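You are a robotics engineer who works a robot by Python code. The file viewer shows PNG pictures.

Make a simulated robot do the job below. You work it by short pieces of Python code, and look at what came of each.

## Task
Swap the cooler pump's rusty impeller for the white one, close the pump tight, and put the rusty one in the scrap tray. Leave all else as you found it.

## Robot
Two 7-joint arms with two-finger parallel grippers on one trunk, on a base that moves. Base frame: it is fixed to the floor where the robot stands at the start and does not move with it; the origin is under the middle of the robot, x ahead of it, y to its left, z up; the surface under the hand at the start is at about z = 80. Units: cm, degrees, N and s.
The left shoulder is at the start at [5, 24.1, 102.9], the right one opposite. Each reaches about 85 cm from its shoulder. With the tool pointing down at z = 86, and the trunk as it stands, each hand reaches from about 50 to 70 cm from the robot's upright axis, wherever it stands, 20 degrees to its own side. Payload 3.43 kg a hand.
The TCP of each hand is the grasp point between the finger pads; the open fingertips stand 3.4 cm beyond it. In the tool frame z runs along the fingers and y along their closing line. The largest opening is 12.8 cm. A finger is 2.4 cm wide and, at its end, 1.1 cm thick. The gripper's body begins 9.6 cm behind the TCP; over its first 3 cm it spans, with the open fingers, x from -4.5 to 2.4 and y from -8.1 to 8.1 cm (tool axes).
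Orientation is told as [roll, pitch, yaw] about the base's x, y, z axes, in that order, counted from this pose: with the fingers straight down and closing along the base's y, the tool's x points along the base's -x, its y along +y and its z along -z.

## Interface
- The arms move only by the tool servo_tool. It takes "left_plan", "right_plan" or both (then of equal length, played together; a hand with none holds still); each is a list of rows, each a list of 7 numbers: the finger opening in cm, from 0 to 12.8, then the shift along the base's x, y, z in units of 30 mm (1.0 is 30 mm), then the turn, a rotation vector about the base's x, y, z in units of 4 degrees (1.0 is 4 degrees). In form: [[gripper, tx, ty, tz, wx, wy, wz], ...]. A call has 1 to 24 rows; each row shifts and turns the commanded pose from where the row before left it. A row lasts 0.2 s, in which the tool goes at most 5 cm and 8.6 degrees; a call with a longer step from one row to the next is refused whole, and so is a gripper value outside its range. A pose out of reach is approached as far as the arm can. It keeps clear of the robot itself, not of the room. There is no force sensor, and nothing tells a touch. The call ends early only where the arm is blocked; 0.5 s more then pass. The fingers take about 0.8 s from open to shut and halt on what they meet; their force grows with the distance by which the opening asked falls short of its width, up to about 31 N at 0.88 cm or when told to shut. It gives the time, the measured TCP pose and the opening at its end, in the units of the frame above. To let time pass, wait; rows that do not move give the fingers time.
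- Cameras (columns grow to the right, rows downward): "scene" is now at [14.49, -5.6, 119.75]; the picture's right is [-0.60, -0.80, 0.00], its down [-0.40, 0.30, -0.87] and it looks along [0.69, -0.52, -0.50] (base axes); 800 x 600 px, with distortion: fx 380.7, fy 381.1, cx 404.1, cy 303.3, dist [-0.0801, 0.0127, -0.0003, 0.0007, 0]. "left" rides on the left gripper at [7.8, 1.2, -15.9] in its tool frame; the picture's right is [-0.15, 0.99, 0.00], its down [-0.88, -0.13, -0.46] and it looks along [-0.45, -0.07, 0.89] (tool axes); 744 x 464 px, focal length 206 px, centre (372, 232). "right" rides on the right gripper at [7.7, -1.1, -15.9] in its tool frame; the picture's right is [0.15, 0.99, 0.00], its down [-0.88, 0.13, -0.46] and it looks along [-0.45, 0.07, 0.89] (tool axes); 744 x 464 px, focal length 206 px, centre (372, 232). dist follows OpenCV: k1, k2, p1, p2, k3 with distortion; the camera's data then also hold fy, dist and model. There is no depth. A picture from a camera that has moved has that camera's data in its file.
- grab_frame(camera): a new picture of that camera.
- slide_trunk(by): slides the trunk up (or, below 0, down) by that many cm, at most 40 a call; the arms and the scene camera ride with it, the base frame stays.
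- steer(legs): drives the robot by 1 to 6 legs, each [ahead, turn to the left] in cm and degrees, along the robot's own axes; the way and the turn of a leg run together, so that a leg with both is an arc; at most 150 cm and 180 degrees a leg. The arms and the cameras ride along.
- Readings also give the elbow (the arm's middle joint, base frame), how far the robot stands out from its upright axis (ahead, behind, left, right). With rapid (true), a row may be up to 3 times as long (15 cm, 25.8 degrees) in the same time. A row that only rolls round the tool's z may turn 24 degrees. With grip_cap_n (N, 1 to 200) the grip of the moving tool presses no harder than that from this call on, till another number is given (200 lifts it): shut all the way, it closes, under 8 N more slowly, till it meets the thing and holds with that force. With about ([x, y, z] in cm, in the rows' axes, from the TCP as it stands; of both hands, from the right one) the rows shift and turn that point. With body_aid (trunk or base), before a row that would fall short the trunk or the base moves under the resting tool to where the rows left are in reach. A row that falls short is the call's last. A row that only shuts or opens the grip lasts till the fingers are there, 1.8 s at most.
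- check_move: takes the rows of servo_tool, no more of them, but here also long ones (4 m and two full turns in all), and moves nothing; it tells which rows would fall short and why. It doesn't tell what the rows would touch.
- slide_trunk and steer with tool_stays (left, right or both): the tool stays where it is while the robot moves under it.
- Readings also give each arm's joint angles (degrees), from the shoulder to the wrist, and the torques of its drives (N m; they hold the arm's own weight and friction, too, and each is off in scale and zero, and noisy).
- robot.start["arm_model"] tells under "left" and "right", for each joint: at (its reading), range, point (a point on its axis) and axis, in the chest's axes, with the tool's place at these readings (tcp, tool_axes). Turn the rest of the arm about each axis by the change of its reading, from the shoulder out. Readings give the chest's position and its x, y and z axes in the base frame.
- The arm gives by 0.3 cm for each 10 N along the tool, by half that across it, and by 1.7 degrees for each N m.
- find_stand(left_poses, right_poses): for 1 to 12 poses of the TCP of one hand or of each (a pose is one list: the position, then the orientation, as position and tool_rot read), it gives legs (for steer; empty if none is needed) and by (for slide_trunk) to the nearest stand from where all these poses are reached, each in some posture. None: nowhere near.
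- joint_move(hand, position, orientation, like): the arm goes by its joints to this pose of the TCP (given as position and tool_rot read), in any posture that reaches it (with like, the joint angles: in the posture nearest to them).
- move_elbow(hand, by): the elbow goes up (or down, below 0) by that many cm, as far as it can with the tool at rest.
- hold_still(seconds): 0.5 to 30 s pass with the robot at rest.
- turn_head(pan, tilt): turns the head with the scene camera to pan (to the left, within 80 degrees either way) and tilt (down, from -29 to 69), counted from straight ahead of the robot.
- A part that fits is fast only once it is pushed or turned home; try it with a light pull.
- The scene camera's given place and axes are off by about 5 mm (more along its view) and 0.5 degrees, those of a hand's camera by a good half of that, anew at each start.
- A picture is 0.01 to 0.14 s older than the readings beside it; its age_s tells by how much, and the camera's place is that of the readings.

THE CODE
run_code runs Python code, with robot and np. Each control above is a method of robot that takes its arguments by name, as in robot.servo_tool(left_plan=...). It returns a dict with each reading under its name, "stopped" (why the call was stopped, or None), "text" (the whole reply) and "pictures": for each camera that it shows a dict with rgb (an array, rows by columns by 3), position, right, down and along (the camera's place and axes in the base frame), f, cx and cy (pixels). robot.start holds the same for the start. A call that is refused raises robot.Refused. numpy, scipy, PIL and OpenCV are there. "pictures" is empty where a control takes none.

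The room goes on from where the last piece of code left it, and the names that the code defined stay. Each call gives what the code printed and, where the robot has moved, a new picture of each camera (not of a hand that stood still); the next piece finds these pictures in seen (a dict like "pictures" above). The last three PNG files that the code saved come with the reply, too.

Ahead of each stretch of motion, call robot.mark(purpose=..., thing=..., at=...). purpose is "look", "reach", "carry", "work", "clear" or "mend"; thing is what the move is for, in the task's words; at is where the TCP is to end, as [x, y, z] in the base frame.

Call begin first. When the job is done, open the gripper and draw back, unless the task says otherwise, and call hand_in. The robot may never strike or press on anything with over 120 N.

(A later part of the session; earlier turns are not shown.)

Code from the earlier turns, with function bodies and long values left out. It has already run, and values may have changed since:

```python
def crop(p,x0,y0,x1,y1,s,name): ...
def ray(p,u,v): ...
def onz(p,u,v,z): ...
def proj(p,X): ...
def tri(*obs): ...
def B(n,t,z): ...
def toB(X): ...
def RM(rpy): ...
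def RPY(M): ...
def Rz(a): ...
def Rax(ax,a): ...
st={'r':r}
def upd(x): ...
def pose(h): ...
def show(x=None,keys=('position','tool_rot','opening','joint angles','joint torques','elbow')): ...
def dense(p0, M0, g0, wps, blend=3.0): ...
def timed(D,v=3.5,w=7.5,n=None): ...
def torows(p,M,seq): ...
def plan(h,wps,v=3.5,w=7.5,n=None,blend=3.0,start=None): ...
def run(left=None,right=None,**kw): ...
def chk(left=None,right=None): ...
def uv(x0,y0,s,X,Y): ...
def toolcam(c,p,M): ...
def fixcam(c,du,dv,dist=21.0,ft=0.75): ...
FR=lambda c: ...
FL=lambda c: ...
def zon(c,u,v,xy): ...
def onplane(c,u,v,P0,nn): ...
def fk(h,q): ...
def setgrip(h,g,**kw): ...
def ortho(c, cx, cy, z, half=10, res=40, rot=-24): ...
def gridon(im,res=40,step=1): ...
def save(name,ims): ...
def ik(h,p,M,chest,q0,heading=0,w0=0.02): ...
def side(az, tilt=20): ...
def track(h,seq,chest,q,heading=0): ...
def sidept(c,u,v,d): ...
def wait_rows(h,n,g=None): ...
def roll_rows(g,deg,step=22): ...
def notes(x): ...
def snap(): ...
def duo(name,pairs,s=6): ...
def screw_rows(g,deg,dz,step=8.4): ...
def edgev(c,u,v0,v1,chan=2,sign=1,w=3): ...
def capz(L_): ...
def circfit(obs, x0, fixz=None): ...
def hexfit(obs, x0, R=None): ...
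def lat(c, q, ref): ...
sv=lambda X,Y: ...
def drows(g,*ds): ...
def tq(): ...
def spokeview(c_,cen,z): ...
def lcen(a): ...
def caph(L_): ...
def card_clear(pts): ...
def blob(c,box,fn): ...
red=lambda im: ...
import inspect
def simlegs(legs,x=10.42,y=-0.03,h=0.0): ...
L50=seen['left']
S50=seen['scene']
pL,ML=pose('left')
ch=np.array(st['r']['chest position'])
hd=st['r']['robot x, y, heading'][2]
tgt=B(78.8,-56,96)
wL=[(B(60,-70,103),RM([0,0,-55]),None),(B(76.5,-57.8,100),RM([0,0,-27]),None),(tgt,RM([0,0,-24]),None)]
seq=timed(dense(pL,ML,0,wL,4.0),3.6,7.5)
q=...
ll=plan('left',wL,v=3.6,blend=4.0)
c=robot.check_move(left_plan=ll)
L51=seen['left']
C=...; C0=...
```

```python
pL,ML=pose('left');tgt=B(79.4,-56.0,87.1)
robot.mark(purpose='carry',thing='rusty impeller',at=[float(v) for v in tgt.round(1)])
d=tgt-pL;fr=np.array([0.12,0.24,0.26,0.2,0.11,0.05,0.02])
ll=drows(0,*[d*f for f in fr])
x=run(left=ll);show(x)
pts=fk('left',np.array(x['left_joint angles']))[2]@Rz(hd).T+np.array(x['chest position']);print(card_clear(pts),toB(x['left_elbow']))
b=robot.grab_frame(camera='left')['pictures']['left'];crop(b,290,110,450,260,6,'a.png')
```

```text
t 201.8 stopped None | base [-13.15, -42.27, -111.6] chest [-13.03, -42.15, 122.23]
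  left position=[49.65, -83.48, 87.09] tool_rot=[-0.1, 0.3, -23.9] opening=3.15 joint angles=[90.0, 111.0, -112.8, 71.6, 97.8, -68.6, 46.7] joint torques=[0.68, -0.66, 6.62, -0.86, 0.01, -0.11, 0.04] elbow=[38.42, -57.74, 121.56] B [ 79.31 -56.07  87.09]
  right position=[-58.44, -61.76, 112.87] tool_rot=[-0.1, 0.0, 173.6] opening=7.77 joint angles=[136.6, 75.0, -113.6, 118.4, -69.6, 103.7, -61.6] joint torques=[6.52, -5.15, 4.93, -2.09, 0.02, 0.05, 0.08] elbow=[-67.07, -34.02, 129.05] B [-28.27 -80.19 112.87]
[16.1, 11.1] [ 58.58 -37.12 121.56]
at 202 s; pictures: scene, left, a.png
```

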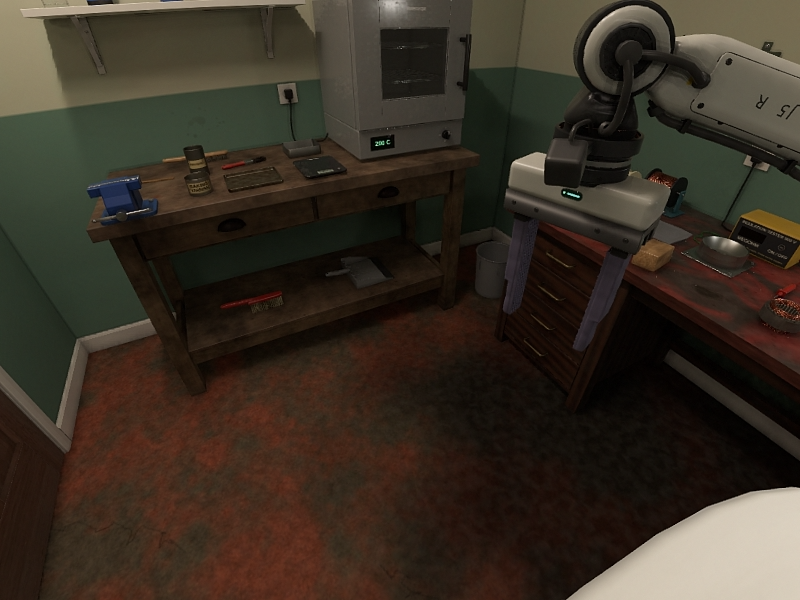

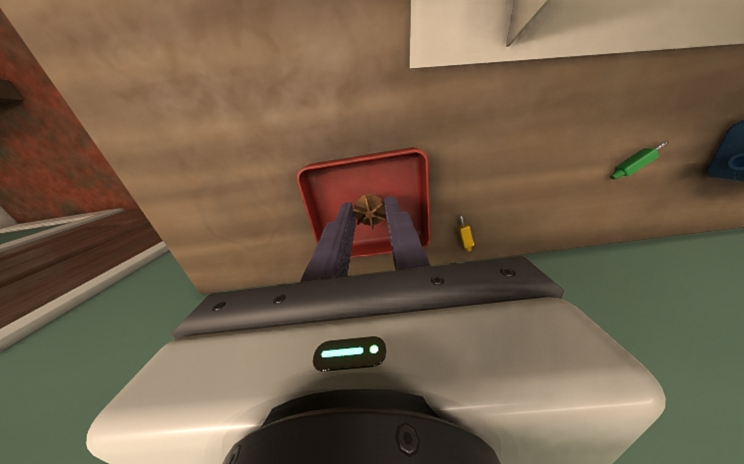

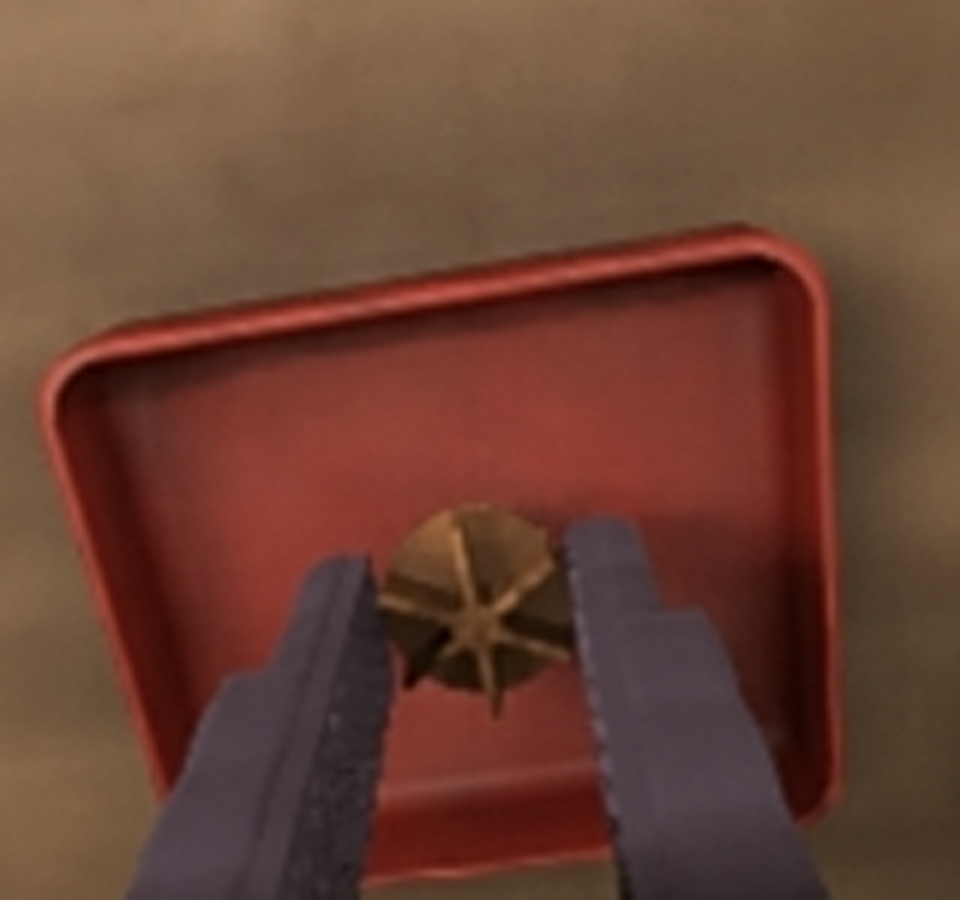

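```python
pL,ML=pose('left');end=B(75,-60,104)
robot.mark(purpose='clear',thing='rusty impeller',at=[float(v) for v in end.round(1)])
x=setgrip('left',6.5);print(x['left_opening'])
ll=plan('left',[(pL+[0,0,9],None,None),(end,None,None)],v=3.2,blend=3.0)
x=run(left=ll);show(x)
b=robot.grab_frame(camera='left')['pictures']['left'];crop(b,310,130,470,260,6,'a.png');crop(b,540,60,744,220,5,'b.png')
```

```text
6.47
t 204.8 stopped None | base [-13.15, -42.28, -111.6] chest [-13.04, -42.15, 122.19]
  left position=[44.0, -85.17, 103.99] tool_rot=[-0.1, 0.2, -23.9] opening=6.47 joint angles=[85.0, 114.7, -78.1, 86.3, 91.8, -97.6, 59.6] joint torques=[0.4, 0.39, 6.95, -0.3, 0.14, -0.03, -0.06] elbow=[38.46, -55.89, 123.72] B [ 74.84 -59.91 103.99]
  right position=[-58.44, -61.77, 112.87] tool_rot=[-0.1, 0.0, 173.6] opening=7.77 joint angles=[136.6, 75.0, -113.5, 118.3, -69.6, 103.8, -61.6] joint torques=[6.76, -5.02, 5.01, -2.15, 0.02, 0.04, 0.07] elbow=[-67.07, -34.02, 129.05] B [-28.26 -80.2  112.87]
at 205 s; pictures: scene, left, a.png, b.png
```

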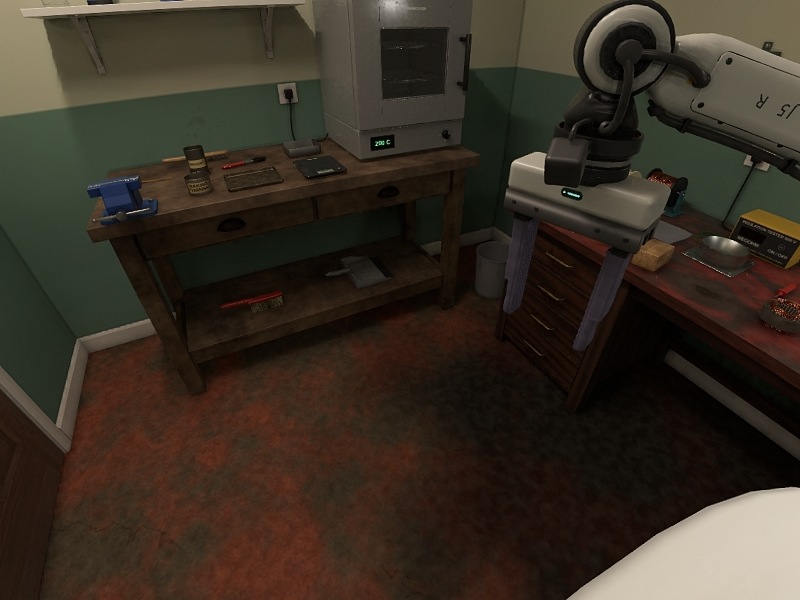

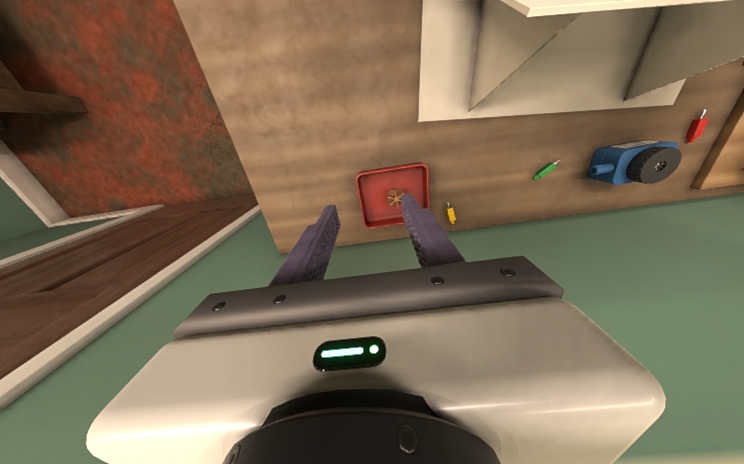

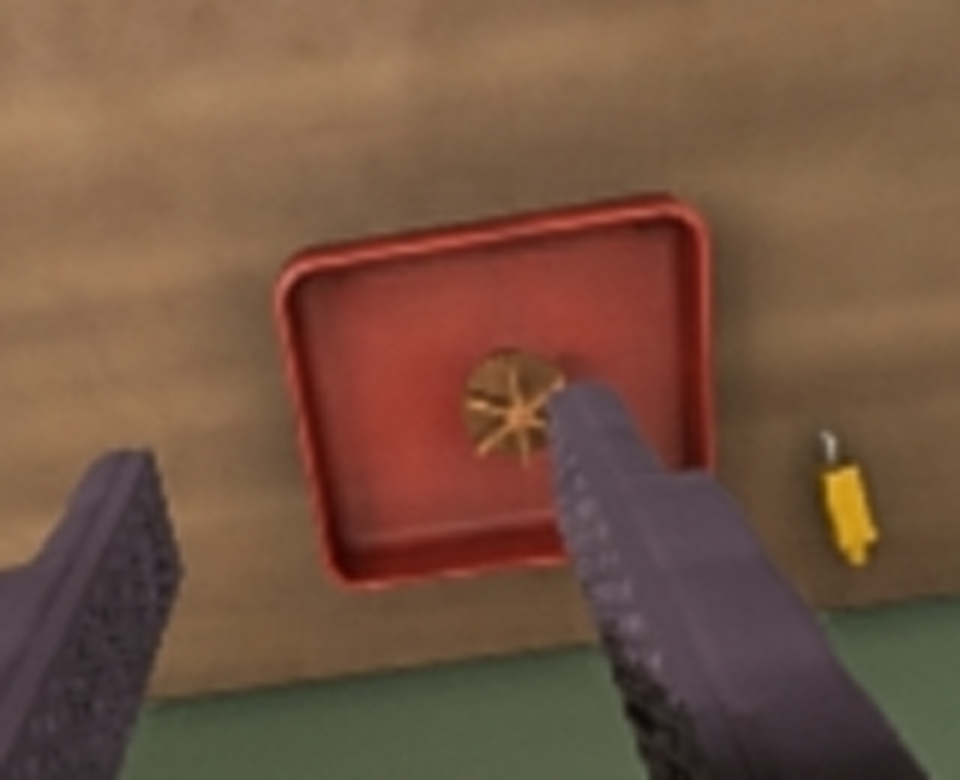

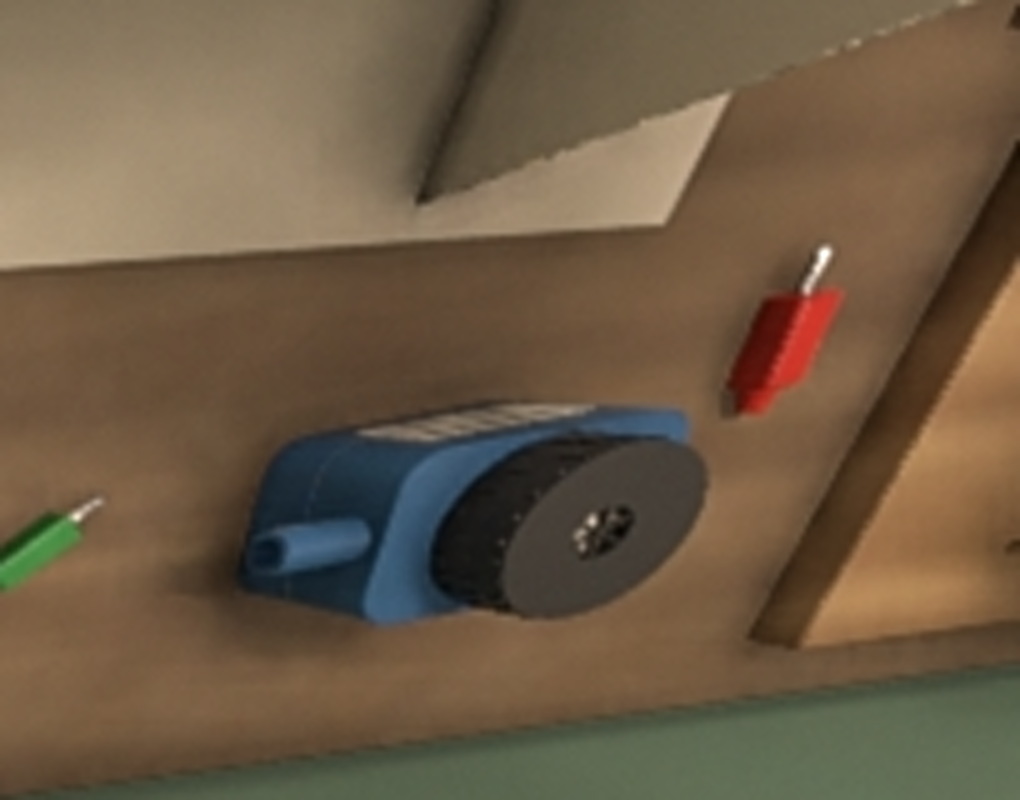

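Request:
hand_in()

```text
Handed in.
```

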